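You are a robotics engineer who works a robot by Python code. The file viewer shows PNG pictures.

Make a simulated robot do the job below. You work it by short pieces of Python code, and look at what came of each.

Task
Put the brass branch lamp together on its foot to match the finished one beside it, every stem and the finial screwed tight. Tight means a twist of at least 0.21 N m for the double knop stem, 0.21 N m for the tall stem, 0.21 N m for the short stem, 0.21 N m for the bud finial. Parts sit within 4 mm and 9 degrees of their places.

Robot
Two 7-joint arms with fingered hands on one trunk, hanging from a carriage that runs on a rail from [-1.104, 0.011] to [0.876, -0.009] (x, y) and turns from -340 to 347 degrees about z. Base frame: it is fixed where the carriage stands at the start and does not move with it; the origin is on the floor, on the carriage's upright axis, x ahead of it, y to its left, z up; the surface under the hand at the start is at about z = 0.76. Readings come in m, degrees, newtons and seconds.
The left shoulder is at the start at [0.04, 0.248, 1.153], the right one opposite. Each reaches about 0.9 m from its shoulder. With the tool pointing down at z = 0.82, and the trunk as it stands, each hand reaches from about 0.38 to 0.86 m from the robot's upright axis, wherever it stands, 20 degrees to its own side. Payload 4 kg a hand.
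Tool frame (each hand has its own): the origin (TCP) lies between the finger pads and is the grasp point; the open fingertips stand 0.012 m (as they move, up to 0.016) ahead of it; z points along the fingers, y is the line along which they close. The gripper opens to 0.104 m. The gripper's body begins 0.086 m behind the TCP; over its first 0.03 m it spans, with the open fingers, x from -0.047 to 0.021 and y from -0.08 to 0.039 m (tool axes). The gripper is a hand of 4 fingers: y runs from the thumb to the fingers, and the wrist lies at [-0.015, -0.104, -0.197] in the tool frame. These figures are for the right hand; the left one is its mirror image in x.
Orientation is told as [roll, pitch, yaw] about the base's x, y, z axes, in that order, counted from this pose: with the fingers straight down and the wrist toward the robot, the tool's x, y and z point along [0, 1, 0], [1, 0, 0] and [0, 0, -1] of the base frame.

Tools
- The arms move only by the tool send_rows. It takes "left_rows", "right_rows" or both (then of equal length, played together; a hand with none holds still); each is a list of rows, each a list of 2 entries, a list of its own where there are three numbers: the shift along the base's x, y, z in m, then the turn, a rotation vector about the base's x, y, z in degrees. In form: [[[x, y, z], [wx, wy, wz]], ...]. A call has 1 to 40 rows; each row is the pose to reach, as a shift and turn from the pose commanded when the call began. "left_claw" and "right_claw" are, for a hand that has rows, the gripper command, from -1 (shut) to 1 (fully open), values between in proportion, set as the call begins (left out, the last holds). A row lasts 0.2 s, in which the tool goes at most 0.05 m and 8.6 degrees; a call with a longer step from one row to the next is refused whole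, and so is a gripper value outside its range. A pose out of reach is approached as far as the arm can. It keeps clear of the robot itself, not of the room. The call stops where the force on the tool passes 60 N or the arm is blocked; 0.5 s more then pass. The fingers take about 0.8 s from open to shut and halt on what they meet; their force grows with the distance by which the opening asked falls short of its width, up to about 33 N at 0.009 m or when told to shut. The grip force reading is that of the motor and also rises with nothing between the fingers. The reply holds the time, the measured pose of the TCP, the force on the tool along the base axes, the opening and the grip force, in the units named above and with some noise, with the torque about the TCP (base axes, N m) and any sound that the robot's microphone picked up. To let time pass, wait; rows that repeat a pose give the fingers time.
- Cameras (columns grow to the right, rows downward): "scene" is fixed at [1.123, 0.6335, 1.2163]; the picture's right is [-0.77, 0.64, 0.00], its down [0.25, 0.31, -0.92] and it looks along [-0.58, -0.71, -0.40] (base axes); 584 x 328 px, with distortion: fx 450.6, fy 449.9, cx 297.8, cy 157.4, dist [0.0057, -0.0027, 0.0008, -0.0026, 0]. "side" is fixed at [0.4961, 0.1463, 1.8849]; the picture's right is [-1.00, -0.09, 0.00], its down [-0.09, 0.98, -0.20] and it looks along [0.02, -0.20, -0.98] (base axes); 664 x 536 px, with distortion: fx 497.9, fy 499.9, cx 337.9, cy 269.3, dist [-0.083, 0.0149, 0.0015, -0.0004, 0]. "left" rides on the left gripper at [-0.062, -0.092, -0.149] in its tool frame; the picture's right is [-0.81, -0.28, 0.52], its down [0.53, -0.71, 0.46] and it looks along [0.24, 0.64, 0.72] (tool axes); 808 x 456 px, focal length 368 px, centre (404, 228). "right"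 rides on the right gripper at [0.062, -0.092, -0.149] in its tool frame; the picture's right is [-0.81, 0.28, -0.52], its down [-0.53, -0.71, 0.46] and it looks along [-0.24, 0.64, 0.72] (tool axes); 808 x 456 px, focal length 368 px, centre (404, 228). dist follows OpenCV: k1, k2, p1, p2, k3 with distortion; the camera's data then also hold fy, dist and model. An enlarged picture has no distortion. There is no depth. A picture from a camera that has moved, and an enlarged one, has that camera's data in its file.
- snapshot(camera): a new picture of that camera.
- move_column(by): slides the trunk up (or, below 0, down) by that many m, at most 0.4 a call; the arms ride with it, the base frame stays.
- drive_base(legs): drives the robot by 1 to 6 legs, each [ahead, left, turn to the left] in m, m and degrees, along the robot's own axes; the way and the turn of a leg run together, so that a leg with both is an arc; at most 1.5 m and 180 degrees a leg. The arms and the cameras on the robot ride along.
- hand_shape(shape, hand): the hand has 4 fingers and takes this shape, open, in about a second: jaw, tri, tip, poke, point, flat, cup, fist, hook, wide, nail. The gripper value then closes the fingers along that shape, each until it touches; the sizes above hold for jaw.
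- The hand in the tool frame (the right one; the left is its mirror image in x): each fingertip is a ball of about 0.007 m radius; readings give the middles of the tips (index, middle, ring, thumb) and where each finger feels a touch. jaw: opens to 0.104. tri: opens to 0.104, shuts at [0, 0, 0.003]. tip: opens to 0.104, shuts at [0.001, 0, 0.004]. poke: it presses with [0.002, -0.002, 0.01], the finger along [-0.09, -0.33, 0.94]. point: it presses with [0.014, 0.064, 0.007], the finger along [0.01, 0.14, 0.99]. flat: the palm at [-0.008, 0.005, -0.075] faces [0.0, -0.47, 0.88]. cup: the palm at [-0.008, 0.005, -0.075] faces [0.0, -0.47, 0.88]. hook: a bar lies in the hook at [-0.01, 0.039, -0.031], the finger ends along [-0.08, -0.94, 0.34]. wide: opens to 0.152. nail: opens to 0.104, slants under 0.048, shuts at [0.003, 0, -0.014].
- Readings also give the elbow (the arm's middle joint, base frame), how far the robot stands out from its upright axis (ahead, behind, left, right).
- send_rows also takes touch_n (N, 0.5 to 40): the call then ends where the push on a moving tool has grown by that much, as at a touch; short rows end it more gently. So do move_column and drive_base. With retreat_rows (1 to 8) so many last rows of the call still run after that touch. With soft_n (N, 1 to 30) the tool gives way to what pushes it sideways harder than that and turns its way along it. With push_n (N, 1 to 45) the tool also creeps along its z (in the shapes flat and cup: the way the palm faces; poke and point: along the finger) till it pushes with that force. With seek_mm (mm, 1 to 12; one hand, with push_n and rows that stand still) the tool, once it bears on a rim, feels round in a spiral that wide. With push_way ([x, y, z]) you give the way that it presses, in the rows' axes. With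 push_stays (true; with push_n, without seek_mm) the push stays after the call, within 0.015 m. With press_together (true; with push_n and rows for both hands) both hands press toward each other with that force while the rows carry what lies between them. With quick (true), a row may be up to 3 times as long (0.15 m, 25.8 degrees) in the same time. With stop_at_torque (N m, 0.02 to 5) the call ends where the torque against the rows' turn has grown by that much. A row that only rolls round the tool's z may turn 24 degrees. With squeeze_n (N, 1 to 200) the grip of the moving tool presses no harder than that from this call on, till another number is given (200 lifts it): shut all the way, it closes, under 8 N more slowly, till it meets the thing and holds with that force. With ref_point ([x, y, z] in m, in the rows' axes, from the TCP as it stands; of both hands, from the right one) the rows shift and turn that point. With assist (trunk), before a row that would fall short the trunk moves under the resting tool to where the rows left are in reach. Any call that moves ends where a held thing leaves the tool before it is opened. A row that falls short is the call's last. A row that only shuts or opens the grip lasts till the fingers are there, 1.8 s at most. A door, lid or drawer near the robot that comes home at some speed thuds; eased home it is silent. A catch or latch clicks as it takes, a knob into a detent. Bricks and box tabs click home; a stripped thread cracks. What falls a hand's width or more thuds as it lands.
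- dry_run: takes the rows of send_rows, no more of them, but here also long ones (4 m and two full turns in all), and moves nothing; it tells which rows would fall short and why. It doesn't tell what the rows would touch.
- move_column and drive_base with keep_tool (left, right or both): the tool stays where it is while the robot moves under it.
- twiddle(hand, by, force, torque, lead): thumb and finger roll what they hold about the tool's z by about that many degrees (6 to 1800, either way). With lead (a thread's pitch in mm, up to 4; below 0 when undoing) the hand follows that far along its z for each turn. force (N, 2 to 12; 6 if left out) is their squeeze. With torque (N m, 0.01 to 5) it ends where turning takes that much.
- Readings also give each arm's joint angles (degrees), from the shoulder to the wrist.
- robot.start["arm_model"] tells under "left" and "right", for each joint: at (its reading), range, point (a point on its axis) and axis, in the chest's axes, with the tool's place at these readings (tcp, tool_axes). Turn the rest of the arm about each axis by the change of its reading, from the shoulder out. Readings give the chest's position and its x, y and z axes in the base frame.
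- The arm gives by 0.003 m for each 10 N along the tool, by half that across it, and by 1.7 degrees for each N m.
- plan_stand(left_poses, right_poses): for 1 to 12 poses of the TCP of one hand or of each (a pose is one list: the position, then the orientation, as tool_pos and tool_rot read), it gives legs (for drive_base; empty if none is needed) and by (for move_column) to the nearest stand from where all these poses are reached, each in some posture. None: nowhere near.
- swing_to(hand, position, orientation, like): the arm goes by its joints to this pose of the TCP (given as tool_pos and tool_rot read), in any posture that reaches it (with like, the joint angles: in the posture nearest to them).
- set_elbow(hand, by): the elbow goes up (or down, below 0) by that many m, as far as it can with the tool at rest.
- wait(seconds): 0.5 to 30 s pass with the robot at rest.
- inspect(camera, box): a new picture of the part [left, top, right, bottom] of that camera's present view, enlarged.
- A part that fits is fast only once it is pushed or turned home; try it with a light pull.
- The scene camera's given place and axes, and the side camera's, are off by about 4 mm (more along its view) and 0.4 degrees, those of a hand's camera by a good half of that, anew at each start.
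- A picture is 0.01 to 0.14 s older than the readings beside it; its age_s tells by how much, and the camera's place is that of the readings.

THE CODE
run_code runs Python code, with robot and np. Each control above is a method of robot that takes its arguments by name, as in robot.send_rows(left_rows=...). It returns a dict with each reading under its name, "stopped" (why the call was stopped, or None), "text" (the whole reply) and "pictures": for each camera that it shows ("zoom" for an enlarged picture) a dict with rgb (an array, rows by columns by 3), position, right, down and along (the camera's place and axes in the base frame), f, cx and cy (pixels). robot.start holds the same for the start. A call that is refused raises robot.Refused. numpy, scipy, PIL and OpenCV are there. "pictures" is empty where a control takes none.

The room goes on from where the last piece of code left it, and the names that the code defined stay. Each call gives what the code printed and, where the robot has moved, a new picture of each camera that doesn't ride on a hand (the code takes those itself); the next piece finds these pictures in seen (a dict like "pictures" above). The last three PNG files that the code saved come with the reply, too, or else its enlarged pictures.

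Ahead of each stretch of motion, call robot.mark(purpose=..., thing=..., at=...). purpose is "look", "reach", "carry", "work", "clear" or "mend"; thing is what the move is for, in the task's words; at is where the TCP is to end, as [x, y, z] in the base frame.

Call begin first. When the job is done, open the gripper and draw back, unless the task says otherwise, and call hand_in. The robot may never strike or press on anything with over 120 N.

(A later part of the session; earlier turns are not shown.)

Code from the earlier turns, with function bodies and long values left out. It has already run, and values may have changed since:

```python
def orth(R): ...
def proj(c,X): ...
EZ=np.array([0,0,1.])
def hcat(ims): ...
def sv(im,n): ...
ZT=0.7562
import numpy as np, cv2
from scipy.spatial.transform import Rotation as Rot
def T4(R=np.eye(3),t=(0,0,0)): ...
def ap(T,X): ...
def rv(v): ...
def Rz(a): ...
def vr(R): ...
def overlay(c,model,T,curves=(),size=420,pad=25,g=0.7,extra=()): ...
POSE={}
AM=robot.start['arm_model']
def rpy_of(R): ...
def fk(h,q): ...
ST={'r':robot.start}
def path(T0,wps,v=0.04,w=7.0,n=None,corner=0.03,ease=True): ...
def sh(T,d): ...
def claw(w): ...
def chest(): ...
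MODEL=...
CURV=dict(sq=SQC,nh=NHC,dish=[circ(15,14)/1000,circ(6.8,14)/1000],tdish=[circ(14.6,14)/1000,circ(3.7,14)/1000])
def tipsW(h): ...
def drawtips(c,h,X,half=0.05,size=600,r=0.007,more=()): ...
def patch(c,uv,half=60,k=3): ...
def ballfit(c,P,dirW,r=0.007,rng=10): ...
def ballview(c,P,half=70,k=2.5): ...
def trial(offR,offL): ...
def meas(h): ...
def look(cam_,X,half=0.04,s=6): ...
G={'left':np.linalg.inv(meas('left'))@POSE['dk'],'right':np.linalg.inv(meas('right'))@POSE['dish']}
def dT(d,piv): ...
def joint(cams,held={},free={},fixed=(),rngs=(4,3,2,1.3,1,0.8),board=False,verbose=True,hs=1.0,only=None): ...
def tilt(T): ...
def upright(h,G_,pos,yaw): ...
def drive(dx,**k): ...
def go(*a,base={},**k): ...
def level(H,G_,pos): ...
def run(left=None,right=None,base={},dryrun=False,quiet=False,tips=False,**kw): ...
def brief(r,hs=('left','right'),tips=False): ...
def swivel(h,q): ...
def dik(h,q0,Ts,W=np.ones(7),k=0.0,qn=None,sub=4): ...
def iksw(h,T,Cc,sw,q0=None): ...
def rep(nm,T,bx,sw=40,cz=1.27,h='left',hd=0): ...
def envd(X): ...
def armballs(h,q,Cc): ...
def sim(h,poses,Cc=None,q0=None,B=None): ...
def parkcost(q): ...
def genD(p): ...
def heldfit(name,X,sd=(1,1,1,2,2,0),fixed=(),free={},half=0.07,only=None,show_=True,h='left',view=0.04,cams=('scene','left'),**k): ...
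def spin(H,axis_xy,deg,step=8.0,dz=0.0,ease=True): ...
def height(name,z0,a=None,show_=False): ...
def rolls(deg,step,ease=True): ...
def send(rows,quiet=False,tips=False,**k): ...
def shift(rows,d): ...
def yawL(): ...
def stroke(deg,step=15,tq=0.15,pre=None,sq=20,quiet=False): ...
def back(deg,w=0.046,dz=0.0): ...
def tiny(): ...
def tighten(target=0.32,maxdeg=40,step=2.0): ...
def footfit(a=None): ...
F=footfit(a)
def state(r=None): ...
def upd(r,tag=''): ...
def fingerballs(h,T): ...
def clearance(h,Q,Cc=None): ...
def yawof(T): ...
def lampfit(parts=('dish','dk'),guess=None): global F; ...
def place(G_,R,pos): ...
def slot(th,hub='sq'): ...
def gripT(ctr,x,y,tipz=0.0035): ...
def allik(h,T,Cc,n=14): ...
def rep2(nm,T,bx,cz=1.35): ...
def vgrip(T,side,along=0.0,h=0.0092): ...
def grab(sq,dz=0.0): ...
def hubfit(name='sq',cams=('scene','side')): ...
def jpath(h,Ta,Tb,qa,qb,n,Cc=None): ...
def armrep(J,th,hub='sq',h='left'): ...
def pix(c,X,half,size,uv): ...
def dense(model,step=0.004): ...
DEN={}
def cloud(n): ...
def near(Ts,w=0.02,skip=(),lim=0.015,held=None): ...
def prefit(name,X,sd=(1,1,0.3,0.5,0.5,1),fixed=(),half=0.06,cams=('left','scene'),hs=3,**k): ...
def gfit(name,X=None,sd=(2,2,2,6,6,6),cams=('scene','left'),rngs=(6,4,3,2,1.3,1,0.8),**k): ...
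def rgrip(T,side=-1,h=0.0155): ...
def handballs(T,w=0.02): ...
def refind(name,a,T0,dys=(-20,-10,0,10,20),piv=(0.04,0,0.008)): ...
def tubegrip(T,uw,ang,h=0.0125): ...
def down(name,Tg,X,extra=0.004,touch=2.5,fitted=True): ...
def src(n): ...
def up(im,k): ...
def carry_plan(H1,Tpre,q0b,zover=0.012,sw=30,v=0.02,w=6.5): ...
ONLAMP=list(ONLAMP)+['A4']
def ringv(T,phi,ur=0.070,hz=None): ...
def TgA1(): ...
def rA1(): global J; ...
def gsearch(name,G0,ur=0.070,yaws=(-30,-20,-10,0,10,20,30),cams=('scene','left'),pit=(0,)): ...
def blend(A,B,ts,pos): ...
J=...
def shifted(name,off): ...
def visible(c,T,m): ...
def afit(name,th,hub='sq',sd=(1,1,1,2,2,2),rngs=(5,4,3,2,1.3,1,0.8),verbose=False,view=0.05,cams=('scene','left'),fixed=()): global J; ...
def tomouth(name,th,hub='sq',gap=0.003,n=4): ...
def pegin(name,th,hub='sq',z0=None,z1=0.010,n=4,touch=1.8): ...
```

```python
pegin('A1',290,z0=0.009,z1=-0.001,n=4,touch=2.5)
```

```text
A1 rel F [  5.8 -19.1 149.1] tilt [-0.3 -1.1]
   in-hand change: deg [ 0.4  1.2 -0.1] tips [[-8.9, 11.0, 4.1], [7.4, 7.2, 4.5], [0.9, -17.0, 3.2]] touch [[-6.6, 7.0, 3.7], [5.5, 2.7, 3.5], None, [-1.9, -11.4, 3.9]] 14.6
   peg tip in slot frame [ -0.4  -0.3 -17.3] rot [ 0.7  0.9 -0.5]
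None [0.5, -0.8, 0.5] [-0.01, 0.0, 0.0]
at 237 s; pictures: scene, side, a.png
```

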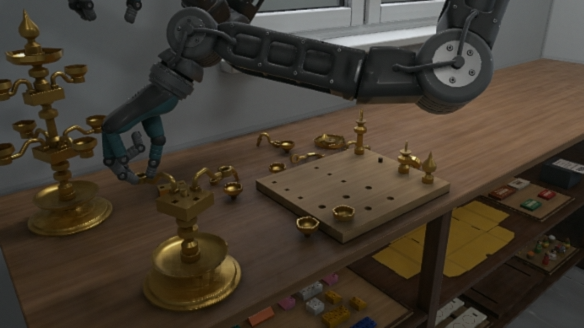

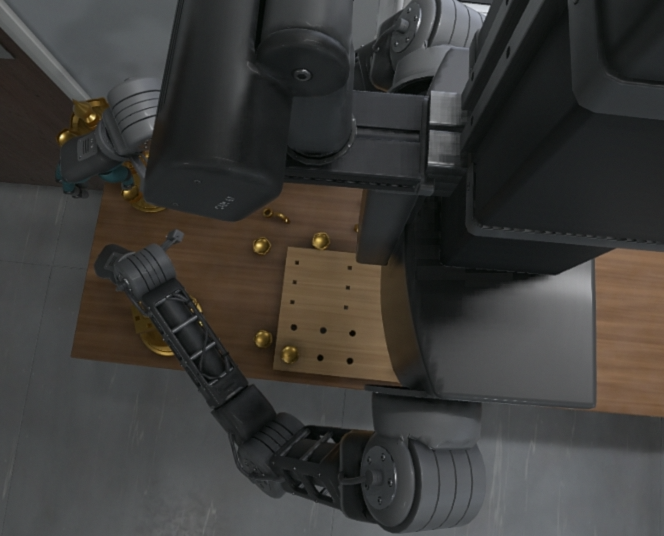

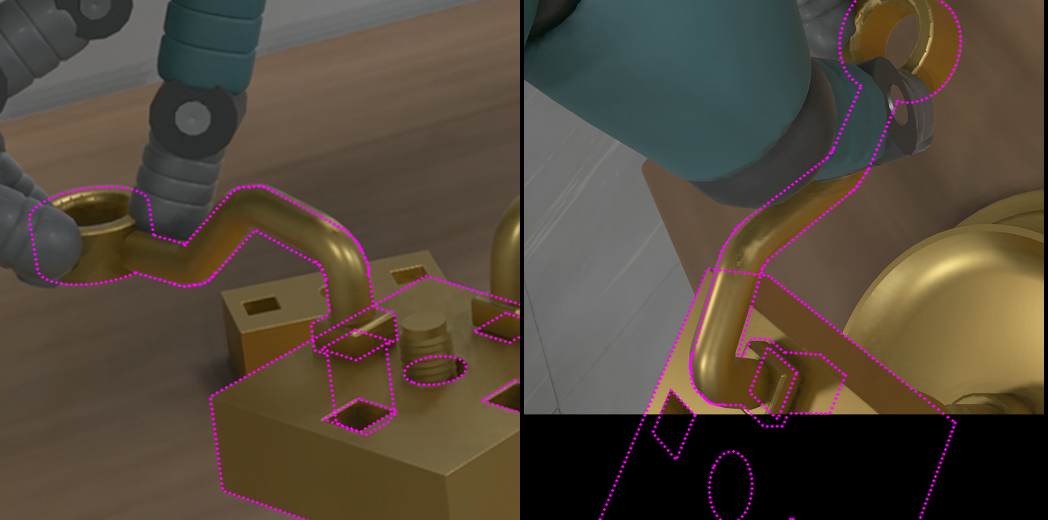

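```python
POSE['sq']=J['P']['sq']; POSE['A1']=J['W']['left'].copy(); ONLAMP+=['A1']; DEN.pop('A1',None); HA1=J['H']['left'].copy(); GA1=G['left'].copy()
print(AM['left']['range']); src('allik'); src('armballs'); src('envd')
def rface(T,side,roll=0,h=0.0148):
    Tg=rgrip(T,side,h); c=Tg[:3,3]+0.0035*Tg[:3,2]; R=Tg[:3,:3]@rv([0,roll,0]); return T4(R,c-0.0035*R[:,2])
for bx,cz in ((0.1,1.35),(0.2,1.35),(0.3,1.35),(0.1,1.2),(0.2,1.2)):
    for roll in (0,-25):
        rep2('A3 thumb-top roll %d cz %.2f'%(roll,cz),rface(POSE['A3'],-1,roll),bx,cz)
```

```text
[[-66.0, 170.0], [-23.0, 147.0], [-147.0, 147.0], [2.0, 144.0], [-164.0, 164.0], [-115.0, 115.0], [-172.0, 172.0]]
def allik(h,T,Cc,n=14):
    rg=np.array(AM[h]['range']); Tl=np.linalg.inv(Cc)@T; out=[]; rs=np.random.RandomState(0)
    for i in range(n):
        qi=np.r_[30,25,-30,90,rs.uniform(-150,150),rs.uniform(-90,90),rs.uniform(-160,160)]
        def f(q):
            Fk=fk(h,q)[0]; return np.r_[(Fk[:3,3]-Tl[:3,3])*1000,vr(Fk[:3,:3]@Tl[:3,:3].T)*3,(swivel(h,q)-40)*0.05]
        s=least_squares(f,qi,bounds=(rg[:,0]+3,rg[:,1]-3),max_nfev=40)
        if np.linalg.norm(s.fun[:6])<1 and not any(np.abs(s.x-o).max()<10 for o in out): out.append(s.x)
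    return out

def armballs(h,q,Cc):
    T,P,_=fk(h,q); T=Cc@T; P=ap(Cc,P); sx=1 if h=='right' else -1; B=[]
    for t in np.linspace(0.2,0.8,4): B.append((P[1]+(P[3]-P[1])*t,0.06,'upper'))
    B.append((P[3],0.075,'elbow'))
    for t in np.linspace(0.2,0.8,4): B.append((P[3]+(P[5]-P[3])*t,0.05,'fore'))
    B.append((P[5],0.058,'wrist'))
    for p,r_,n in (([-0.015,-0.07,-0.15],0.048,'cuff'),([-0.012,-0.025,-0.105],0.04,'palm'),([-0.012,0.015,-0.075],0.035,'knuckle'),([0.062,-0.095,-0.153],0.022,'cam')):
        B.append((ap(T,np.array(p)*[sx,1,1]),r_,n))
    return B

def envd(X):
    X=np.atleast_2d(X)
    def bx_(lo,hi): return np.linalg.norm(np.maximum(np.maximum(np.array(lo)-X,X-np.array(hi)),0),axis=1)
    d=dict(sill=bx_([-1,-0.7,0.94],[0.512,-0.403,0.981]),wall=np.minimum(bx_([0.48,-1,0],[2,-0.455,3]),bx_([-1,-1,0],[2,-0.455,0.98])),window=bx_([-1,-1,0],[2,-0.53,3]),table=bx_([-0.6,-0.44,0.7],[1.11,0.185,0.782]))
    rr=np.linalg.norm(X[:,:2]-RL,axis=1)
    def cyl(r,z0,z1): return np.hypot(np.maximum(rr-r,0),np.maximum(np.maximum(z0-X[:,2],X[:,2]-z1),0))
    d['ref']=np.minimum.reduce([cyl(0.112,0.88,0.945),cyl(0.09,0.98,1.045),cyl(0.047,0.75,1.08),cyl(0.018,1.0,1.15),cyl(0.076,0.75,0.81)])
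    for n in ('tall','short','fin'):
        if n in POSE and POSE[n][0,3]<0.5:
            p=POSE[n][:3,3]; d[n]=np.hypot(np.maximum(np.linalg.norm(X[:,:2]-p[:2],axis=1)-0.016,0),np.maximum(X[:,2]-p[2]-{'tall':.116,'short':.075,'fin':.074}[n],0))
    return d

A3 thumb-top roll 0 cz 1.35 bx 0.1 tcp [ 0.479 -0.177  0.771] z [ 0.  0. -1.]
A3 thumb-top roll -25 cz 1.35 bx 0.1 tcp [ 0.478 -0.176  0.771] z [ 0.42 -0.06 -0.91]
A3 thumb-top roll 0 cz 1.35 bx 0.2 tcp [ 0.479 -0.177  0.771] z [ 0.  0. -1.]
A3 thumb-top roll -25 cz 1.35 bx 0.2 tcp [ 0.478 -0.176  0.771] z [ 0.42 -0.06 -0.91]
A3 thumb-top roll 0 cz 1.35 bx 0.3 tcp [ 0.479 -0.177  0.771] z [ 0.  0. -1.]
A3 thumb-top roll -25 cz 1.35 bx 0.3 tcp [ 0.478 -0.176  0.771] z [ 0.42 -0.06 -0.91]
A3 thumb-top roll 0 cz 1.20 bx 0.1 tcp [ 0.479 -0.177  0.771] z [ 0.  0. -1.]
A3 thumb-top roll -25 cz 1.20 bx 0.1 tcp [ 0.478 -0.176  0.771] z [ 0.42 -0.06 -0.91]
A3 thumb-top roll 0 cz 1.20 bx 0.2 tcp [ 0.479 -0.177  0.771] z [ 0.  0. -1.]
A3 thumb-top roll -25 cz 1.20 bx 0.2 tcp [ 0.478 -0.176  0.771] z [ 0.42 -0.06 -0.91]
at 237 s; pictures: none, as the robot has not moved
```

```python
Cc0=chest(); qR=np.array(ST['r']['right_joint angles'])
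def CC(bx,hd=0,cz=1.352): return T4(Rz(hd),[bx,0,cz])
def rclear(Cc):
    B=armballs('right',qR,Cc)+fingerballs('right',Cc@fk('right',qR)[0]); X=np.array([b[0] for b in B]); rs=np.array([b[1] for b in B]); out={}
    for k,v in envd(X).items():
        j=np.argmin(v-rs)
        if (v-rs)[j]<0.07: out[k]=(round(float((v-rs)[j]),3),B[j][2])
    return out
def rep3(nm,T,bx,hd=0,cz=1.352,n=8):
    Cc=CC(bx,hd,cz); qs=allik('left',T,Cc,n); print(nm,'bx',bx,'hd',hd,'cz',cz,'right',rclear(Cc))
    for q in qs: P=ap(Cc,fk('left',q)[1]); print('     ',np.round(q),'sw %.0f'%swivel('left',q),'elb',np.round(P[3],2),{k:v for k,v in clearance('left',q,Cc).items() if k!='table'})
for hd in (-15,-25,-35):
    for bx in (0.1,0.22):
        rep3('A3',rface(POSE['A3'],-1,0),bx,hd,1.3)
for bx,hd in ((0.0,0),(0.1,0),(0.0,-25),(0.1,-25)):
    for phi in (143,-125): rep3('A2 phi %d'%phi,ringv(POSE['A2'],phi),bx,hd,1.3)
```

```text
A3 bx 0.1 hd -15 cz 1.3 right {'sill': (-0.006, 'elbow'), 'wall': (0.037, 'elbow')}
      [  42.  -20.  -76.   41.   25. -110.  160.] sw 43 elb [0.36 0.04 1.08] {}
      [  42.  -20.  -76.   41. -155.  110.  -20.] sw 42 elb [0.36 0.04 1.08] {}
A3 bx 0.22 hd -15 cz 1.3 right {'sill': (-0.006, 'elbow'), 'wall': (0.037, 'elbow')}
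      [  43.  -17.  -98.   59. -131.  112.    3.] sw 57 elb [0.49 0.06 1.08] {'other': (0.012, 'wrist/elbow', 0)}
A3 bx 0.1 hd -25 cz 1.3 right {'sill': (-0.016, 'elbow'), 'wall': (0.023, 'elbow')}
      [  45.   -5.  -82.   57. -139.  112.   -9.] sw 55 elb [0.42 0.06 1.08] {}
A3 bx 0.22 hd -25 cz 1.3 right {'sill': (-0.016, 'elbow'), 'wall': (0.023, 'elbow')}
      [  46.   -7.  -96.   68. -125.  112.   11.] sw 60 elb [0.53 0.05 1.08] {}
A3 bx 0.1 hd -35 cz 1.3 right {'sill': (-0.019, 'elbow'), 'wall': (0.018, 'elbow')}
      [  46.    8.  -84.   69. -130.  112.    1.] sw 62 elb [0.48 0.06 1.08] {}
A3 bx 0.22 hd -35 cz 1.3 right {'sill': (-0.019, 'elbow'), 'wall': (0.018, 'elbow')}
      [  45.    3.  -93.   77. -122.  112.   19.] sw 60 elb [0.57 0.04 1.07] {}
A2 phi 143 bx 0.0 hd 0 cz 1.3 right {'sill': (0.03, 'elbow')}
      [  34.  -13.  -84.   65. -137.  108.   42.] sw 40 elb [0.22 0.14 1.05] {'tall': (0.037, 'cam', 0), 'other': (0.024, 'wrist/elbow', 0)}
      [  41.  -13.  -93.   65. -126.  104.   46.] sw 52 elb [0.24 0.14 1.07] {'tall': (0.037, 'cam', 0), 'other': (0.024, 'wrist/elbow', 0)}
A2 phi -125 bx 0.0 hd 0 cz 1.3 right {'sill': (0.03, 'elbow')}
      [  28.   13.  -77.   93. -131.   64.  116.] sw 40 elb [0.2  0.29 1.02] {'tall': (-0.0, 'cuff', 0)}
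      [ 28.  13. -77.  93.  49. -64. -64.] sw 40 elb [0.2  0.29 1.02] {'tall': (-0.0, 'cuff', 0)}
A2 phi 143 bx 0.1 hd 0 cz 1.3 right {'sill': (0.03, 'elbow')}
      [  31.  -11.  -95.   77. -132.  108.   56.] sw 40 elb [0.3  0.16 1.03] {'tall': (0.037, 'cam', 0), 'other': (-0.002, 'wrist/elbow', 0)}
A2 phi -125 bx 0.1 hd 0 cz 1.3 right {'sill': (0.03, 'elbow')}
      [  28.   16.  -90.  104. -140.   60.  133.] sw 40 elb [0.29 0.31 1.02] {'tall': (-0.0, 'cuff', 0)}
      [ 28.  16. -90. 104.  40. -60. -47.] sw 40 elb [0.29 0.31 1.02] {'tall': (-0.0, 'cuff', 0)}
      [  77.   -7. -137.  104. -140.   24. -169.] sw 108 elb [0.45 0.19 1.21] {'tall': (0.0, 'cuff', 0)}
A2 phi 143 bx 0.0 hd -25 cz 1.3 right {'sill': (-0.016, 'elbow'), 'wall': (0.023, 'elbow')}
      [  30.    9.  -73.   86. -133.  109.   57.] sw 40 elb [0.3  0.16 1.02] {'tall': (0.037, 'cam', 0)}
A2 phi -125 bx 0.0 hd -25 cz 1.3 right {'sill': (-0.016, 'elbow'), 'wall': (0.023, 'elbow')}
      [  13.   31.  -61.  109. -141.   60.  130.] sw 40 elb [0.27 0.31 1.02] {'tall': (-0.0, 'cuff', 0)}
      [ 13.  31. -61. 109.  40. -60. -50.] sw 40 elb [0.27 0.31 1.02] {'tall': (-0.0, 'cuff', 0)}
      [  75.   24. -132.  109. -146.   25. -169.] sw 106 elb [0.45 0.19 1.2 ] {'tall': (0.0, 'cuff', 0)}
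A2 phi 143 bx 0.1 hd -25 cz 1.3 right {'sill': (-0.016, 'elbow'), 'wall': (0.023, 'elbow')}
      [  30.    7.  -85.   91. -129.  105.   72.] sw 40 elb [0.39 0.15 1.02] {'tall': (0.037, 'cam', 0)}
A2 phi -125 bx 0.1 hd -25 cz 1.3 right {'sill': (-0.016, 'elbow'), 'wall': (0.023, 'elbow')}
      [  20.   32.  -83.  115. -154.   56.  153.] sw 40 elb [0.4  0.3  1.03] {'tall': (-0.0, 'cuff', 0)}
      [ 20.  32. -83. 115.  26. -56. -27.] sw 40 elb [0.4  0.3  1.03] {'tall': (-0.0, 'cuff', 0)}
      [  58.   25. -121.  115. -157.   42. -169.] sw 79 elb [0.52 0.2  1.12] {'tall': (-0.0, 'cuff', 0)}
at 237 s; pictures: none, as the robot has not moved
```

```python
GA4=np.array([[ 0.9975,0.071,-0.006,-0.0694],[0.0069,-0.1795,-0.9837,0.0059],[-0.0709,0.9812,-0.1795,0.01],[0,0,0,1]]); GA4[:3,:3]=orth(GA4[:3,:3])
# fingers-on-top: mirror the ring about its mid plane (turn 180 deg about U through ring centre)
c0=np.array([0.07,0,0.0073]); Rf=rv([180,0,0]); GA3=GA4@T4(Rf,c0-Rf@c0)
S=slot(20); T=place(GA3,S[:3,:3],S[:3,3]); print(np.round(T,3))
for bx,cz in ((0.45,1.352),(0.55,1.352),(0.62,1.352),(0.45,1.27),(0.55,1.27),(0.4,1.2)): rep3('A3 d',T,bx,0,cz)
for phi in (-85,-115,-140):
    Gx=np.linalg.inv(ringv(POSE['A2'],phi))@POSE['A2']; S=slot(110); T=place(Gx,S[:3,:3],S[:3,3])
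    for bx in (0.45,0.58): rep3('A2 110 phi %d'%phi,T,bx)
```

```text
[[ 0.955 -0.059  0.292  0.969]
 [ 0.298  0.17  -0.939  0.115]
 [ 0.006  0.984  0.18   0.913]
 [ 0.     0.     0.     1.   ]]
A3 d bx 0.45 hd 0 cz 1.352 right {'wall': (0.069, 'elbow')}
A3 d bx 0.55 hd 0 cz 1.352 right {'wall': (0.069, 'elbow'), 'ref': (0.068, 'elbow')}
      [ 19.  11. -34.  27. -12. 112.  40.] sw 41 elb [0.72 0.29 1.06] {}
      [  25.   17.  -69.   28. -161. -112. -148.] sw 76 elb [0.74 0.31 1.07] {}
A3 d bx 0.62 hd 0 cz 1.352 right {'wall': (0.069, 'elbow'), 'ref': (0.006, 'elbow')}
      [  3.  17. -29.  50. -15. 105.  40.] sw 40 elb [0.7  0.33 1.04] {}
      [  18.   28.  -73.   50. -161. -106. -158.] sw 82 elb [0.76 0.38 1.07] {}
A3 d bx 0.45 hd 0 cz 1.27 right {'wall': (0.069, 'elbow'), 'ref': (0.049, 'finger')}
      [ 27.  14. -34.  34.  -7. 101.  49.] sw 40 elb [0.66 0.31 1.  ] {}
      [  34.   19.  -64.   34. -161. -102. -139.] sw 69 elb [0.68 0.33 1.02] {}
A3 d bx 0.55 hd 0 cz 1.27 right {'wall': (0.069, 'elbow'), 'ref': (0.027, 'fore')}
      [  5.  22. -28.  65. -10.  92.  47.] sw 40 elb [0.64 0.36 0.97] {}
      [  21.   35.  -64.   65. -161.  -93. -151.] sw 75 elb [0.7  0.41 1.01] {}
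A3 d bx 0.4 hd 0 cz 1.2 right {'sill': (0.062, 'elbow'), 'wall': (0.069, 'elbow'), 'ref': (0.023, 'finger')}
      [ 31.  17. -34.  43.  -5.  91.  54.] sw 40 elb [0.62 0.32 0.94] {}
      [  38.   23.  -60.   43. -161.  -92. -135.] sw 66 elb [0.64 0.35 0.97] {}
A2 110 phi -85 bx 0.45 hd 0 cz 1.352 right {'wall': (0.069, 'elbow')}
      [  28.   27.  -40.   90. -107.  112.   70.] sw 43 elb [0.65 0.38 1.1 ] {}
      [  52.   40.  -76.   90.   97.  -90. -108.] sw 76 elb [0.71 0.43 1.19] {}
A2 110 phi -85 bx 0.58 hd 0 cz 1.352 right {'wall': (0.069, 'elbow'), 'ref': (0.04, 'elbow')}
      [   7.   34.  -33.  116. -111.  111.   78.] sw 40 elb [0.68 0.41 1.08] {}
      [ 28.  49. -59. 116.  85. -92. -97.] sw 65 elb [0.74 0.48 1.15] {}
      [  19.   45.  -49.  116. -100.   98.   82.] sw 57 elb [0.72 0.46 1.13] {}
A2 110 phi -115 bx 0.45 hd 0 cz 1.352 right {'wall': (0.069, 'elbow')}
      [  45.   31.  -65.   87. -100.  112.   50.] sw 62 elb [0.71 0.39 1.15] {}
A2 110 phi -115 bx 0.58 hd 0 cz 1.352 right {'wall': (0.069, 'elbow'), 'ref': (0.04, 'elbow')}
      [  27.   39.  -59.  113. -104.  112.   63.] sw 55 elb [0.76 0.43 1.12] {}
      [ 39.  43. -72. 113. -97. 103.  65.] sw 66 elb [0.79 0.45 1.16] {}
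A2 110 phi -140 bx 0.45 hd 0 cz 1.352 right {'wall': (0.069, 'elbow')}
      [  56.   30.  -82.   89. -100.  112.   33.] sw 74 elb [0.74 0.38 1.19] {}
A2 110 phi -140 bx 0.58 hd 0 cz 1.352 right {'wall': (0.069, 'elbow'), 'ref': (0.04, 'elbow')}
      [  44.   39.  -80.  114. -103.  112.   49.] sw 67 elb [0.81 0.43 1.16] {}
at 237 s; pictures: none, as the robot has not moved
```

```python
H=HA1; y0=yawof(POSE['sq']); print('hub yaw',y0, np.round(POSE['sq'][:3,3]-F,4))
p=spin(H,F[:2],-94,step=6.5); print(len(p))
Q=sim('left',p); near(p,w=0.022,skip=('A1','A4','sq'),lim=0.03)
if run(left=p,base={'left':H},dryrun=True):
    robot.mark(purpose='work',thing='square hub (turn its empty slots into reach)',at=p[-1][:3,3].round(3).tolist())
    r=run(left=[H]+p,base={'left':H},left_claw=claw(0.021),tips=True)
    T0=POSE['sq'].copy(); T2,cs=hubfit('sq'); 
    sv(hcat([overlay(c,MODEL['sq'],T2,curves=CURV['sq'],size=520,pad=200) for c in cs]),'a.png')
```

```text
hub yaw 21.39553752381269 [-0.0011 -0.0001  0.1292]
17
  sim left [ 39.  34. -61.  94.  83. -69. -73.] e 0.000 sw 60 min j2 12 elb [0.59 0.4  1.14] {}
  near {}
17 rows: every row is in reach
   left rows 18 err mm [-0.6 -0.7 -1.5] deg [ 0.1  0.1 -0.5]
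t=241.3  {'left joints allow a turn': [140.0, -170.0], 'stands out': [0.591, 0.094, 0.485, 0.38], 'chest position': [0.3631, -0.0039, 1.3516], 'stops so far': 2}
  left tool_pos=[0.8008,0.0498,0.9217] tool_rot=[5.9,-1.1,-113.7] force=[-1.1,0.0,1.2] torque=[-0.01,0.02,0.03] width=0.0225 finger_force=0.0 shape=tri fingertips=[[-0.008,0.0178,0.0041],[0.0084,0.0184,0.004],[0.0243,-0.0077,-0.0562],[0.0002,-0.0181,0.0029]] touch=[[-0.006,0.0115,0.0046],None,None,None] joint angles=[38.5,33.3,-59.4,94.7,82.7,-70.1,-72.5] elbow=[0.5911,0.4028,1.1382]
  fit ['435/500 med 0.43', '37/432 med 0.46'] sd [0.14 0.3  0.19 0.18 0.19 0.28]
  hub rel F [ -0.6  -1.3 129. ] yaw 24.3 tilt [-0.4  0.7]
at 242 s; pictures: scene, side, a.png
```

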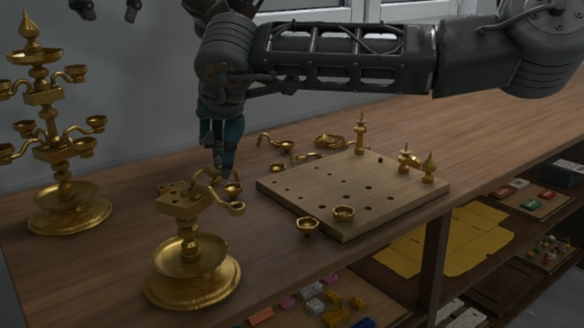

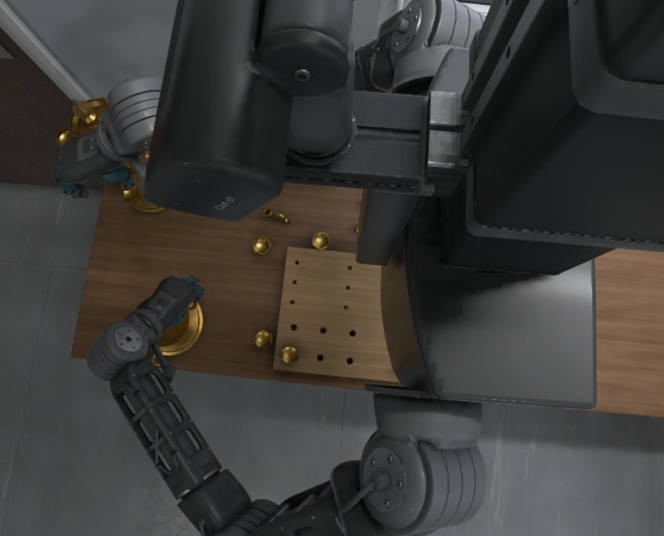

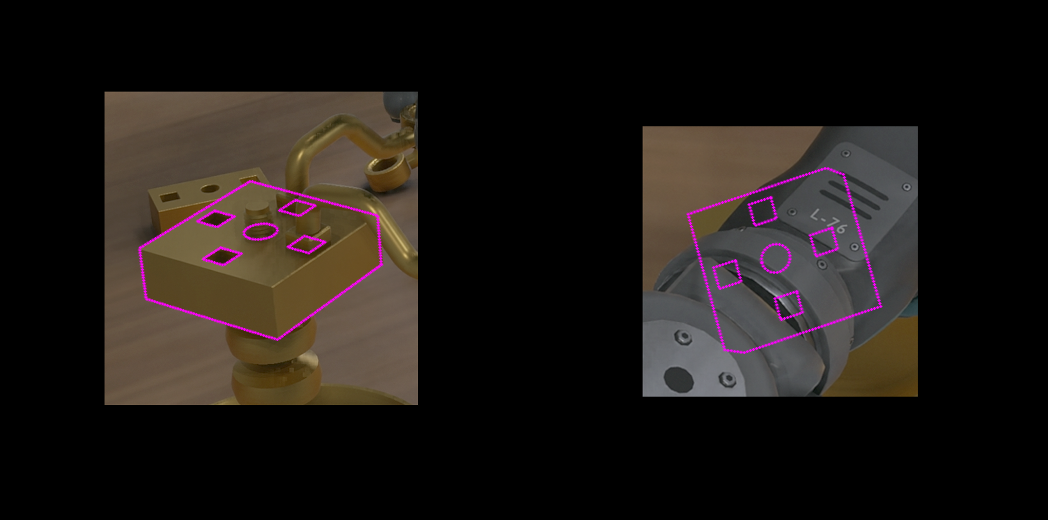

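```python
POSE['sq']=T2; POSE['A4']=slot(114); POSE['A1']=slot(204)
for n in ('A1','A4','sq'): DEN.pop(n,None)
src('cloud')
for phi in (-85,-95,-105,-115):
    for k in (1.0,0.6):
        Tg=ringv(POSE['A2'],phi); Rv=vr(Rot.align_vectors([EZ],[POSE['A2'][:3,2]])[0].as_matrix()); Tg[:3,:3]=rv(Rv*(1-k))@Tg[:3,:3]
        print(phi,k,np.round(rpy_of(Tg[:3,:3])),np.round(Tg[:3,3],4)); near([Tg,sh(Tg,-0.03*Tg[:3,2])],w=0.036,skip=(),lim=0.04)
        print('   tips z',np.round((ap(Tg,[[-0.0087,0.014,0.004],[0.0087,0.014,0.004],[0,-0.017,0.003]])[:,2]-ZT)*1000,1))
for bx in (0.0,0.08,0.15): rep3('A2',ringv(POSE['A2'],-100),bx)
```

```text
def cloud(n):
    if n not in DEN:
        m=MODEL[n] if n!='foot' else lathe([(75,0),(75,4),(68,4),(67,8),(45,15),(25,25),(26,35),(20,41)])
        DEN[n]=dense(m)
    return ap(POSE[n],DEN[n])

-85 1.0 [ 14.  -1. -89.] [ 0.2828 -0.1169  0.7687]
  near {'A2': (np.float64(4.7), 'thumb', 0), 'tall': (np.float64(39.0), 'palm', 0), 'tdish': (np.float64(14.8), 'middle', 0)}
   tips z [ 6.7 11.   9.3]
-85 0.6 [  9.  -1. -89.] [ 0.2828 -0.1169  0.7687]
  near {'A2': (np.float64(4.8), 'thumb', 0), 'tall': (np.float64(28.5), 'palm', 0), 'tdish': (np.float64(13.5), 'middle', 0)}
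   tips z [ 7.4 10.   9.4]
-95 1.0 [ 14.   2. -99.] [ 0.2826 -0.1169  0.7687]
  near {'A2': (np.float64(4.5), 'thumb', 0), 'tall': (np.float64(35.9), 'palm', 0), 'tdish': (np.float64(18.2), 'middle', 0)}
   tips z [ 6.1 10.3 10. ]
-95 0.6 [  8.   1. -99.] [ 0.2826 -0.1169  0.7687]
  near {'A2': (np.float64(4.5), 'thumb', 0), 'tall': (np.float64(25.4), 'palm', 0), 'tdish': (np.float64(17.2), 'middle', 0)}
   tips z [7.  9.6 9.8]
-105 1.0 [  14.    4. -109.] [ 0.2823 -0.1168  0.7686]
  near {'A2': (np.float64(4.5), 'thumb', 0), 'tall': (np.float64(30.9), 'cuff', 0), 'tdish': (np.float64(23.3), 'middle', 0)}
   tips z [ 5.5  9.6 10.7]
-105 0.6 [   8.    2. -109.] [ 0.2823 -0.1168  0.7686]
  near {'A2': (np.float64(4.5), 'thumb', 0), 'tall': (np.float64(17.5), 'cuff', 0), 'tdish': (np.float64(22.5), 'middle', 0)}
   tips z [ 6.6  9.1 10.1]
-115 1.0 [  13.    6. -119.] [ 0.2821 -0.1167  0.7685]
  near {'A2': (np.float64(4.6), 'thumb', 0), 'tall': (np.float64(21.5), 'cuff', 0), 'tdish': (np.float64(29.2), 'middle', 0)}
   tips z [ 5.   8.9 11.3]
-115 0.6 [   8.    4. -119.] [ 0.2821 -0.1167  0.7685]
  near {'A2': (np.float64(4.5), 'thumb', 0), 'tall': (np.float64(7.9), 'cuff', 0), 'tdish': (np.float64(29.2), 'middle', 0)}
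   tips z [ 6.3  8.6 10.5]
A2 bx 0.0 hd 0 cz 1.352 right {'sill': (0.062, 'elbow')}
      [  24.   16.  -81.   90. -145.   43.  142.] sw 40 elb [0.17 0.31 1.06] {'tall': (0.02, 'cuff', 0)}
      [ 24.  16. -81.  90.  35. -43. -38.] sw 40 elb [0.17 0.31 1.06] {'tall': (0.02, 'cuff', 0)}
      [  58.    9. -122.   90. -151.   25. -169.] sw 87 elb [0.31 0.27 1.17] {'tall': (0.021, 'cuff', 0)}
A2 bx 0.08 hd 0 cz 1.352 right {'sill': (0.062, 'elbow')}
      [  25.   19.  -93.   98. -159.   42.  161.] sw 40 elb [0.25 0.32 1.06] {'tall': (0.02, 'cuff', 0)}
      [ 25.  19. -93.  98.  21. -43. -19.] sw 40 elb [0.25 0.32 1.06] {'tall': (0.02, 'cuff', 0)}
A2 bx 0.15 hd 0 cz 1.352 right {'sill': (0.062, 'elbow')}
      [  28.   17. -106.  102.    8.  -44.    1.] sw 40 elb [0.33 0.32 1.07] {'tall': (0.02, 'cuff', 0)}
at 242 s; pictures: none, as the robot has not moved
```

```python
def TgA2(phi=-100,k=0.6,zmin=0.0088):
    T=POSE['A2']; Tg=ringv(T,phi); c=ap(Tg,[0,0,0.0035]); Rv=vr(Rot.align_vectors([EZ],[T[:3,2]])[0].as_matrix()); R=rv(Rv*(1-k))@Tg[:3,:3]; Tg=T4(R,c-0.0035*R[:,2])
    z=(ap(Tg,[[-0.0087,0.014,0.004],[0.0087,0.014,0.004],[0,-0.017,0.0035]])[:,2]-ZT).min()
    return sh(Tg,T[:3,2]*(zmin-z)/T[2,2])
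Tg=TgA2(); print(np.round(ap(np.linalg.inv(POSE['A2'])@Tg,[[-0.0087,0.014,0.004],[0.0087,0.014,0.004],[0,-0.017,0.0035]])*1000,1))
Gx=np.linalg.inv(Tg)@POSE['A2']; S=slot(294)
for bx in (0.4,0.48): rep3('294',place(Gx,S[:3,:3],S[:3,3]+[0,0,0.03]),bx)
H=meas('left'); DX=-0.263
Ta=T4(Tg[:3,:3],[Tg[0,3]-0.02-DX,Tg[1,3],0.945])
H1=sh(H,[0,0,0.035]); p=path(H,[H1,blend(H,Ta,[0.5],[[0.68,-0.03,0.97]])[0],Ta],v=0.04,w=7,corner=0.015)
near(p[2:],w=0.036,lim=0.02); Q=sim('left',p); print(len(p))
near([sh(Ta,[DX*t,0,0]) for t in np.linspace(0,1,14)],w=0.036,lim=0.05)
if run(left=p,base={'left':H},dryrun=True):
    robot.mark(purpose='reach',thing='third long arm (its ring)',at=Tg[:3,3].round(3).tolist())
    r=run(left=[H]+p,base={'left':H},left_claw=claw(0.036))
    r=drive(DX)
```

```text
[[ 81.2  13.7  11.4]
 [ 64.2  16.7   9.7]
 [ 67.3 -15.4  10.5]]
294 bx 0.4 hd 0 cz 1.352 right {'wall': (0.069, 'elbow')}
      [ 34.  14. -60.  97.   1. -87.  75.] sw 40 elb [0.63 0.3  1.09] {'other': (0.04, 'cam/finger', 0)}
      [  16.   -2.  -38.   97.  161.   83. -127.] sw 9 elb [0.55 0.22 1.05] {'other': (0.04, 'cam/finger', 0)}
294 bx 0.48 hd 0 cz 1.352 right {'wall': (0.069, 'elbow')}
      [ 26.  17. -62. 111.  -6. -94.  78.] sw 35 elb [0.67 0.32 1.07] {}
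      [  11.    7.  -48.  111.  161.   90. -118.] sw 14 elb [0.6  0.26 1.04] {}
  near {}
  sim left [ 23.  19. -83. 127.  28. -72. -16.] e 0.000 sw 31 min j2 19 elb [0.53 0.32 1.06] {}
13
  near {'tall': (np.float64(40.5), 'thumb', 9)}
13 rows: every row is in reach
   left rows 14 err mm [-0.6  2.1  0.7] deg [-0.1 -0.  -0.1]
t=246.3  {'left joints allow a turn': [130.0, -130.0], 'stands out': [0.591, 0.094, 0.396, 0.38], 'chest position': [0.3632, -0.0037, 1.3518], 'stops so far': 2}
  left tool_pos=[0.5237,-0.1152,0.9495] tool_rot=[8.4,1.6,-104.2] force=[0.8,0.0,-0.6] torque=[0.0,0.01,-0.01] width=0.0355 finger_force=0.0 joint angles=[23.1,19.8,-82.8,127.5,27.8,-72.4,-15.8] elbow=[0.5294,0.3266,1.0621]
t=248.6  {'stands out': [0.591, 0.094, 0.396, 0.38], 'chest position': [0.1022, -0.0001, 1.3505], 'stops so far': 2}
  left tool_pos=[0.2627,-0.1119,0.9482] tool_rot=[8.5,1.6,-103.8] force=[0.5,0.2,1.1] torque=[0.04,0.0,0.0] width=0.0355 finger_force=0.1 joint angles=[22.9,19.8,-82.9,127.5,27.2,-72.4,-15.4] elbow=[0.2696,0.3341,1.0637]
  right tool_pos=[0.6323,-0.0981,1.1468] tool_rot=[-1.3,-8.7,12.2] force=[0.3,0.7,-1.3] torque=[-0.01,-0.01,0.0] width=0.051 finger_force=0.0 joint angles=[27.8,13.5,-26.3,123.1,10.3,-97.6,21.9] elbow=[0.3156,-0.3084,1.0826]
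at 249 s; pictures: scene, side
```

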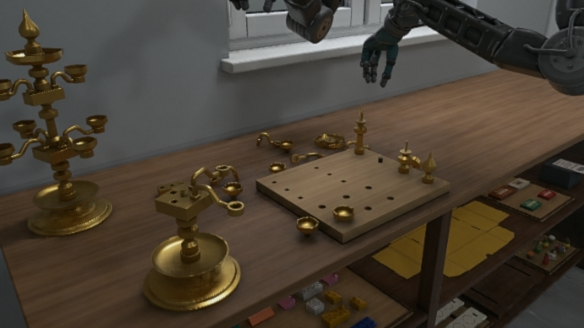

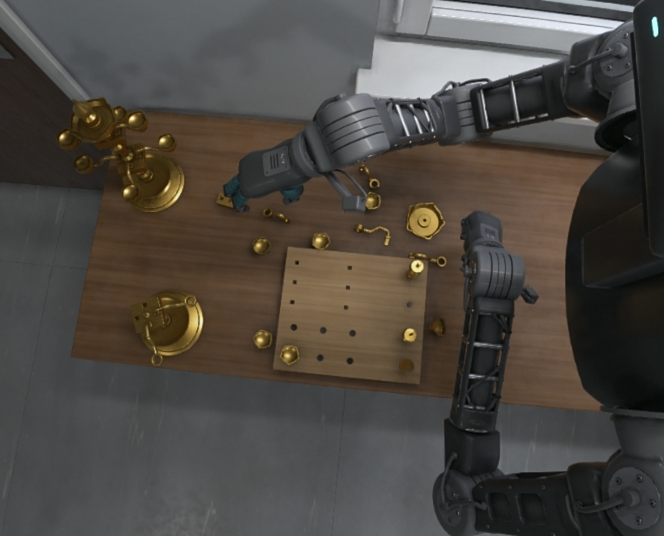

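```python
H=meas('left'); Tg=TgA2(); Tpre=sh(Tg,-0.03*Tg[:3,2])
p=path(H,[sh(Tg,-0.09*Tg[:3,2]),Tpre],v=0.035,corner=0.02); near(p,w=0.036,lim=0.03)
r=run(left=p,base={'left':H})
J=prefit('A2',ap(POSE['A2'],[0.045,0,0.008]),sd=(2,2,0.5,2,1,2),half=0.06,cams=('left','scene','side'))
print(np.round(POSE['A2'],4)); print(np.round(J['H']['left'][:3,3]-TgA2()[:3,3],4))
```

```text
near {'A2': (np.float64(22.9), 'thumb', 6)}
   left rows 7 err mm [-1.5 -0.6 -0.3] deg [-0.1 -0.   0.2]
t=250.4  {'left joints allow a turn': [130.0, -110.0], 'stands out': [0.591, 0.094, 0.386, 0.38], 'chest position': [0.1018, -0.0002, 1.3506], 'stops so far': 2}
  left tool_pos=[0.2754,-0.1177,0.8038] tool_rot=[8.4,1.6,-103.9] force=[-0.6,0.2,0.4] torque=[0.02,0.01,0.02] width=0.0355 finger_force=0.0 joint angles=[19.1,19.8,-86.8,105.1,25.6,-50.7,-23.7] elbow=[0.2465,0.3305,1.054]
   left/A2 146/344 0.18 | scene/A2 231/338 0.38 | side/A2 288/333 0.16
    h left [-0.4  1.3 -0.1  0.  -0.  -0.1] sd [0.3 0.4 0.6 0.1 0.1 0.1]
    p A2 [-0.  -0.2 -0.3 -0.5 -0.1  0. ] sd [0.1 0.2 0.2 0.4 0.2 0.2]
[[-0.9664 -0.0723 -0.2467  0.3535]
 [ 0.0693 -0.9974  0.0207 -0.1208]
 [-0.2475  0.0029  0.9689  0.7737]
 [ 0.      0.      0.      1.    ]]
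[-0.0062  0.0012  0.0293]
at 250 s; pictures: scene, side, a.png
```

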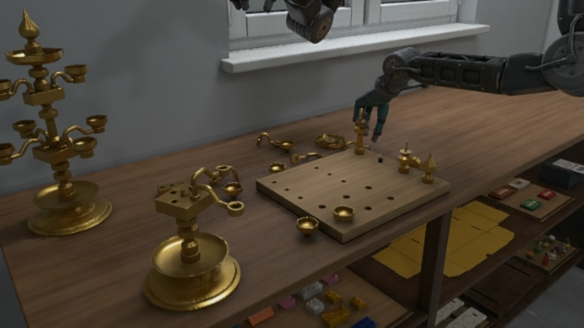

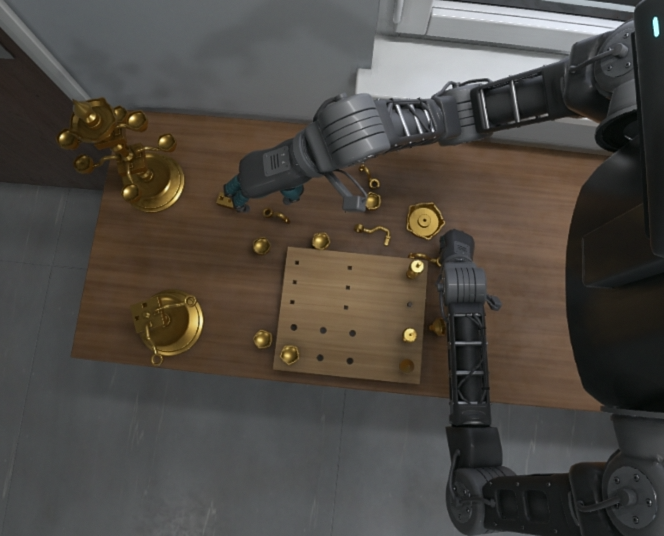

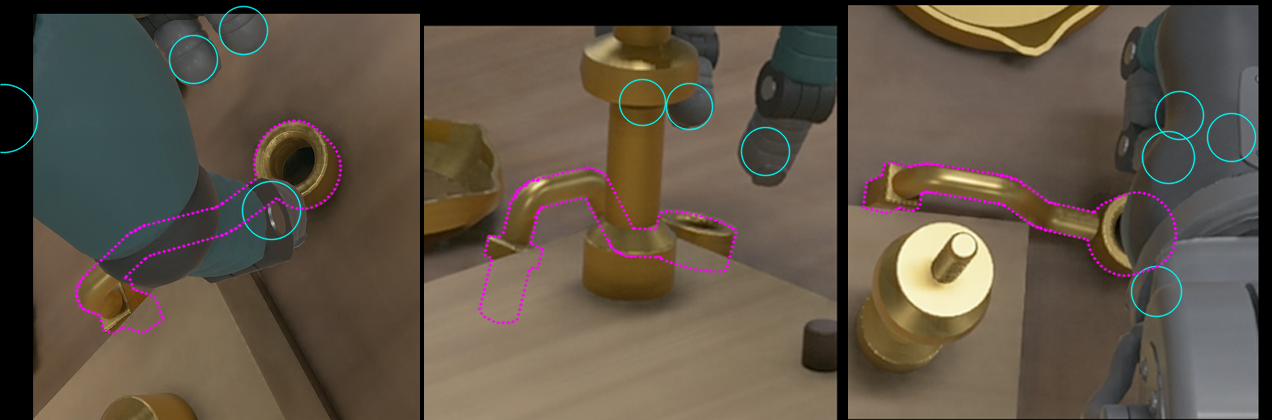

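```python
def lower(name,Tg,X,touch=2.5,cams=('left','side'),n=5):
    global J
    H=J['H']['left']; z=Tg[:3,2]; d0=(Tg[:3,3]-H[:3,3])@z
    r=run(left=path(H,[sh(Tg,-0.65*d0*z),Tg],n=n,corner=0.004),base={'left':H},touch_n=touch,quiet=True)
    J=prefit(name,X,hs=2,verbose=False,cams=cams); Hh=J['H']['left']
    print('  lower:',bool(r['stopped']),r['left_force'],r.get('left_touch'),'err',np.round((Hh[:3,3]-Tg[:3,3])*1000,1),'tips in part',np.round(ap(np.linalg.inv(POSE[name])@Hh,np.array(r['left_fingertips'])[[0,1,3]])*1000,1).tolist()); return Hh
Tg=TgA2(); Hh=lower('A2',Tg,ap(POSE['A2'],[0.045,0,0.008]))
```

```text
lower: False [0.2, 0.0, -0.6] None err [0.3 1.1 0.8] tips in part [[82.8, 23.2, 11.3], [66.3, 26.1, 11.1], [65.2, -25.5, 12.1]]
at 252 s; pictures: scene, side, a.png
```

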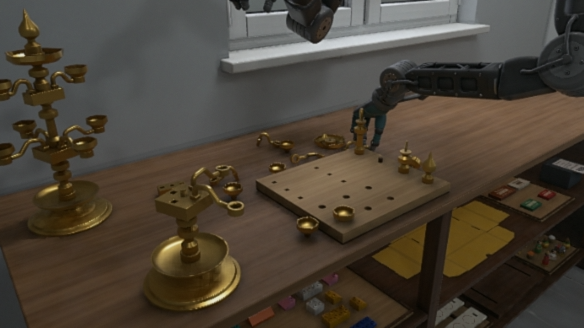

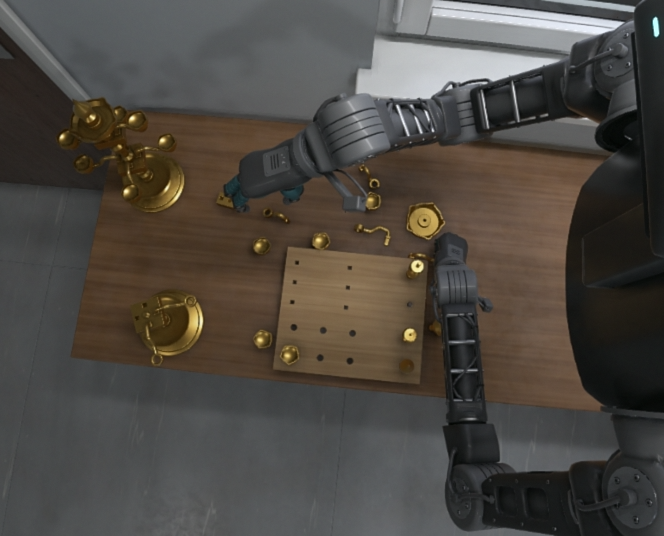

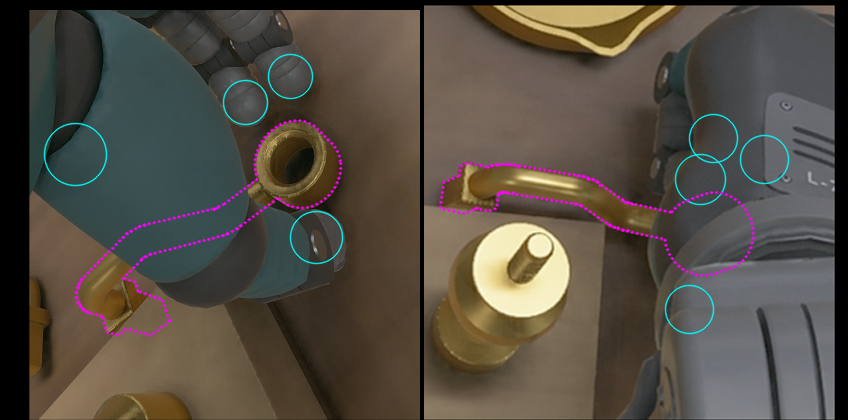

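```python
def close_at(name,Hh,Tn,sq=15):
    r=run(left=[Tn,Tn,Tn],base={'left':Hh},left_claw=-1,squeeze_n=sq,quiet=True)
    if r['left_finger_force']<0.8*sq: r=upd(robot.wait(seconds=0.5))
    print('  close',r['left_finger_force'],r['left_width'],r.get('left_mean force'),r['left_torque']); G['left']=np.linalg.inv(Tn)@POSE[name]; return r
def tipsin(): print('   tips in part',np.round(ap(np.linalg.inv(G['left']),np.array(ST['r']['left_fingertips'])[[0,1,3]])*1000,1).tolist(),'part yaw %.1f'%yawof(J['W']['left']))
Tn=sh(TgA2(),0.0018*Tg[:3,1]+[0,0,-0.0004])
close_at('A2',Hh,Tn)
G['left']=gsearch('A2',G['left'],yaws=(-12,0,12),cams=('left','side'))
J=gfit('A2',cams=('left','side'),sd=(2,2,2,4,4,4)); tipsin()
```

```text
close 13.1 0.013 [-0.52, 0.18, 0.2] [-0.01, -0.02, -0.01]
  gsearch 321 (0, 0) yaw 178.9
   left/left 139/357 0.13 | side/left 237/340 0.19
    h left [-0.3  0.5 -0.2 -0.   0.  -0. ] sd [0.5 0.6 1.9 0.1 0.1 0.1]
    g left [-0.2  0.5 -0.5  0.   0.2  0.1] sd [0.2 0.4 0.5 0.5 0.6 0.4]
   A2 rel F [-532.2 -198.1   18.1] tilt [-14.1  -1.9]
   in-hand change: deg [ 0.   0.3 -0. ] tips [[-7.6, 10.5, 3.6], [8.8, 12.5, 3.9], [0.0, -16.3, 3.0]] touch [[-5.0, 5.8, 3.7], [8.4, 7.9, 3.6], None, [0.8, -11.1, 2.7]] 13.1
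   tips in part [[81.7, 8.4, 11.5], [66.2, 14.0, 9.9], [68.4, -16.0, 9.5]] part yaw 178.9
at 254 s; pictures: scene, side, a.png
```

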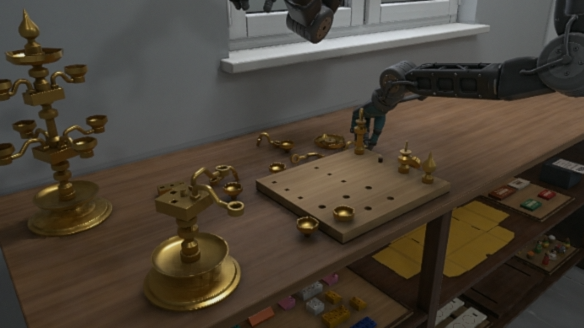

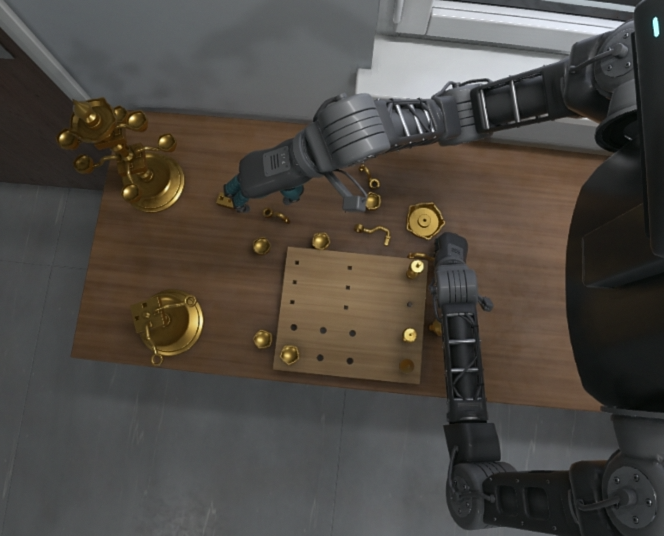

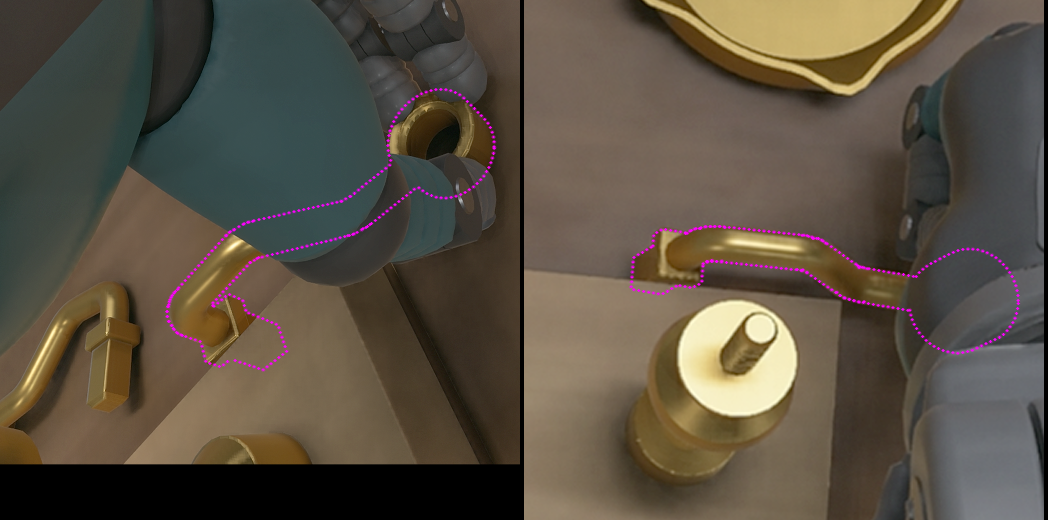

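```python
H=J['H']['left']; S=slot(294)
robot.mark(purpose='carry',thing='third long arm to the square hub',at=place(G['left'],S[:3,:3],S[:3,3])[:3,3].round(3).tolist())
H1=sh(H,[-0.004,-0.022,0.045]); p=path(H,[sh(H,[-0.001,-0.007,0.010]),H1],n=6,corner=0.006)
near(p,w=0.013,skip=('A2',),held=('A2',G['left']),lim=0.03)
r=run(left=p,base={'left':H},touch_n=5)
G['left']=gsearch('A2',G['left'],yaws=(-15,0,15,28),cams=('left','side','scene'))
J=gfit('A2',cams=('left','side','scene'),sd=(2,2,2,4,4,4)); tipsin()
```

```text
near {'tall': (np.float64(24.0), 'cuff', 0), 'tdish': (np.float64(24.6), 'middle', 0)}
   left rows 6 err mm [  2.1   7.9 -21.8] deg [ 0. -0.  0.]
t=255.5 STOP: stopped in row 4 (left hand): the held thing left the tool; the commanded pose is now the measured one {'left joints allow a turn': [120.0, -100.0], 'stands out': [0.591, 0.094, 0.37, 0.38], 'chest position': [0.1017, -0.0002, 1.3505], 'stops so far': 2}
  left tool_pos=[0.2792,-0.1334,0.7971] tool_rot=[8.3,1.1,-103.8] force=[0.4,0.0,0.0] torque=[0.03,0.02,0.02] width=0.0 finger_force=0.9 joint angles=[19.5,16.9,-86.6,101.5,26.7,-49.8,-24.4] elbow=[0.246,0.312,1.0502]
  gsearch 211 (28, 0) yaw -150.0
   left/left 135/308 0.28 | side/left 125/318 0.49 | scene/left 76/200 0.27
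    h left [ 2.3 -0.3  4.4  0.  -0.  -0. ] sd [0.8 0.6 0.8 0.1 0.1 0.1]
    g left [-1.2 -1.5  1.5  2.6  1.3  2.3] sd [0.2 0.9 0.7 0.5 0.4 0.3]
   A2 rel F [-539.7 -175.7   52.5] tilt [-18.8 -14.5]
   in-hand change: deg [-1.1  3.3 -1.3] tips [[-9.1, 3.3, 4.9], [8.3, 3.9, 4.5], [-0.5, -7.9, 2.6]] touch [] 0.9
   tips in part [[82.1, -9.0, 15.9], [70.5, 3.9, 14.5], [68.0, -10.7, 13.9]] part yaw -147.6
at 255 s; pictures: scene, side, a.png
```

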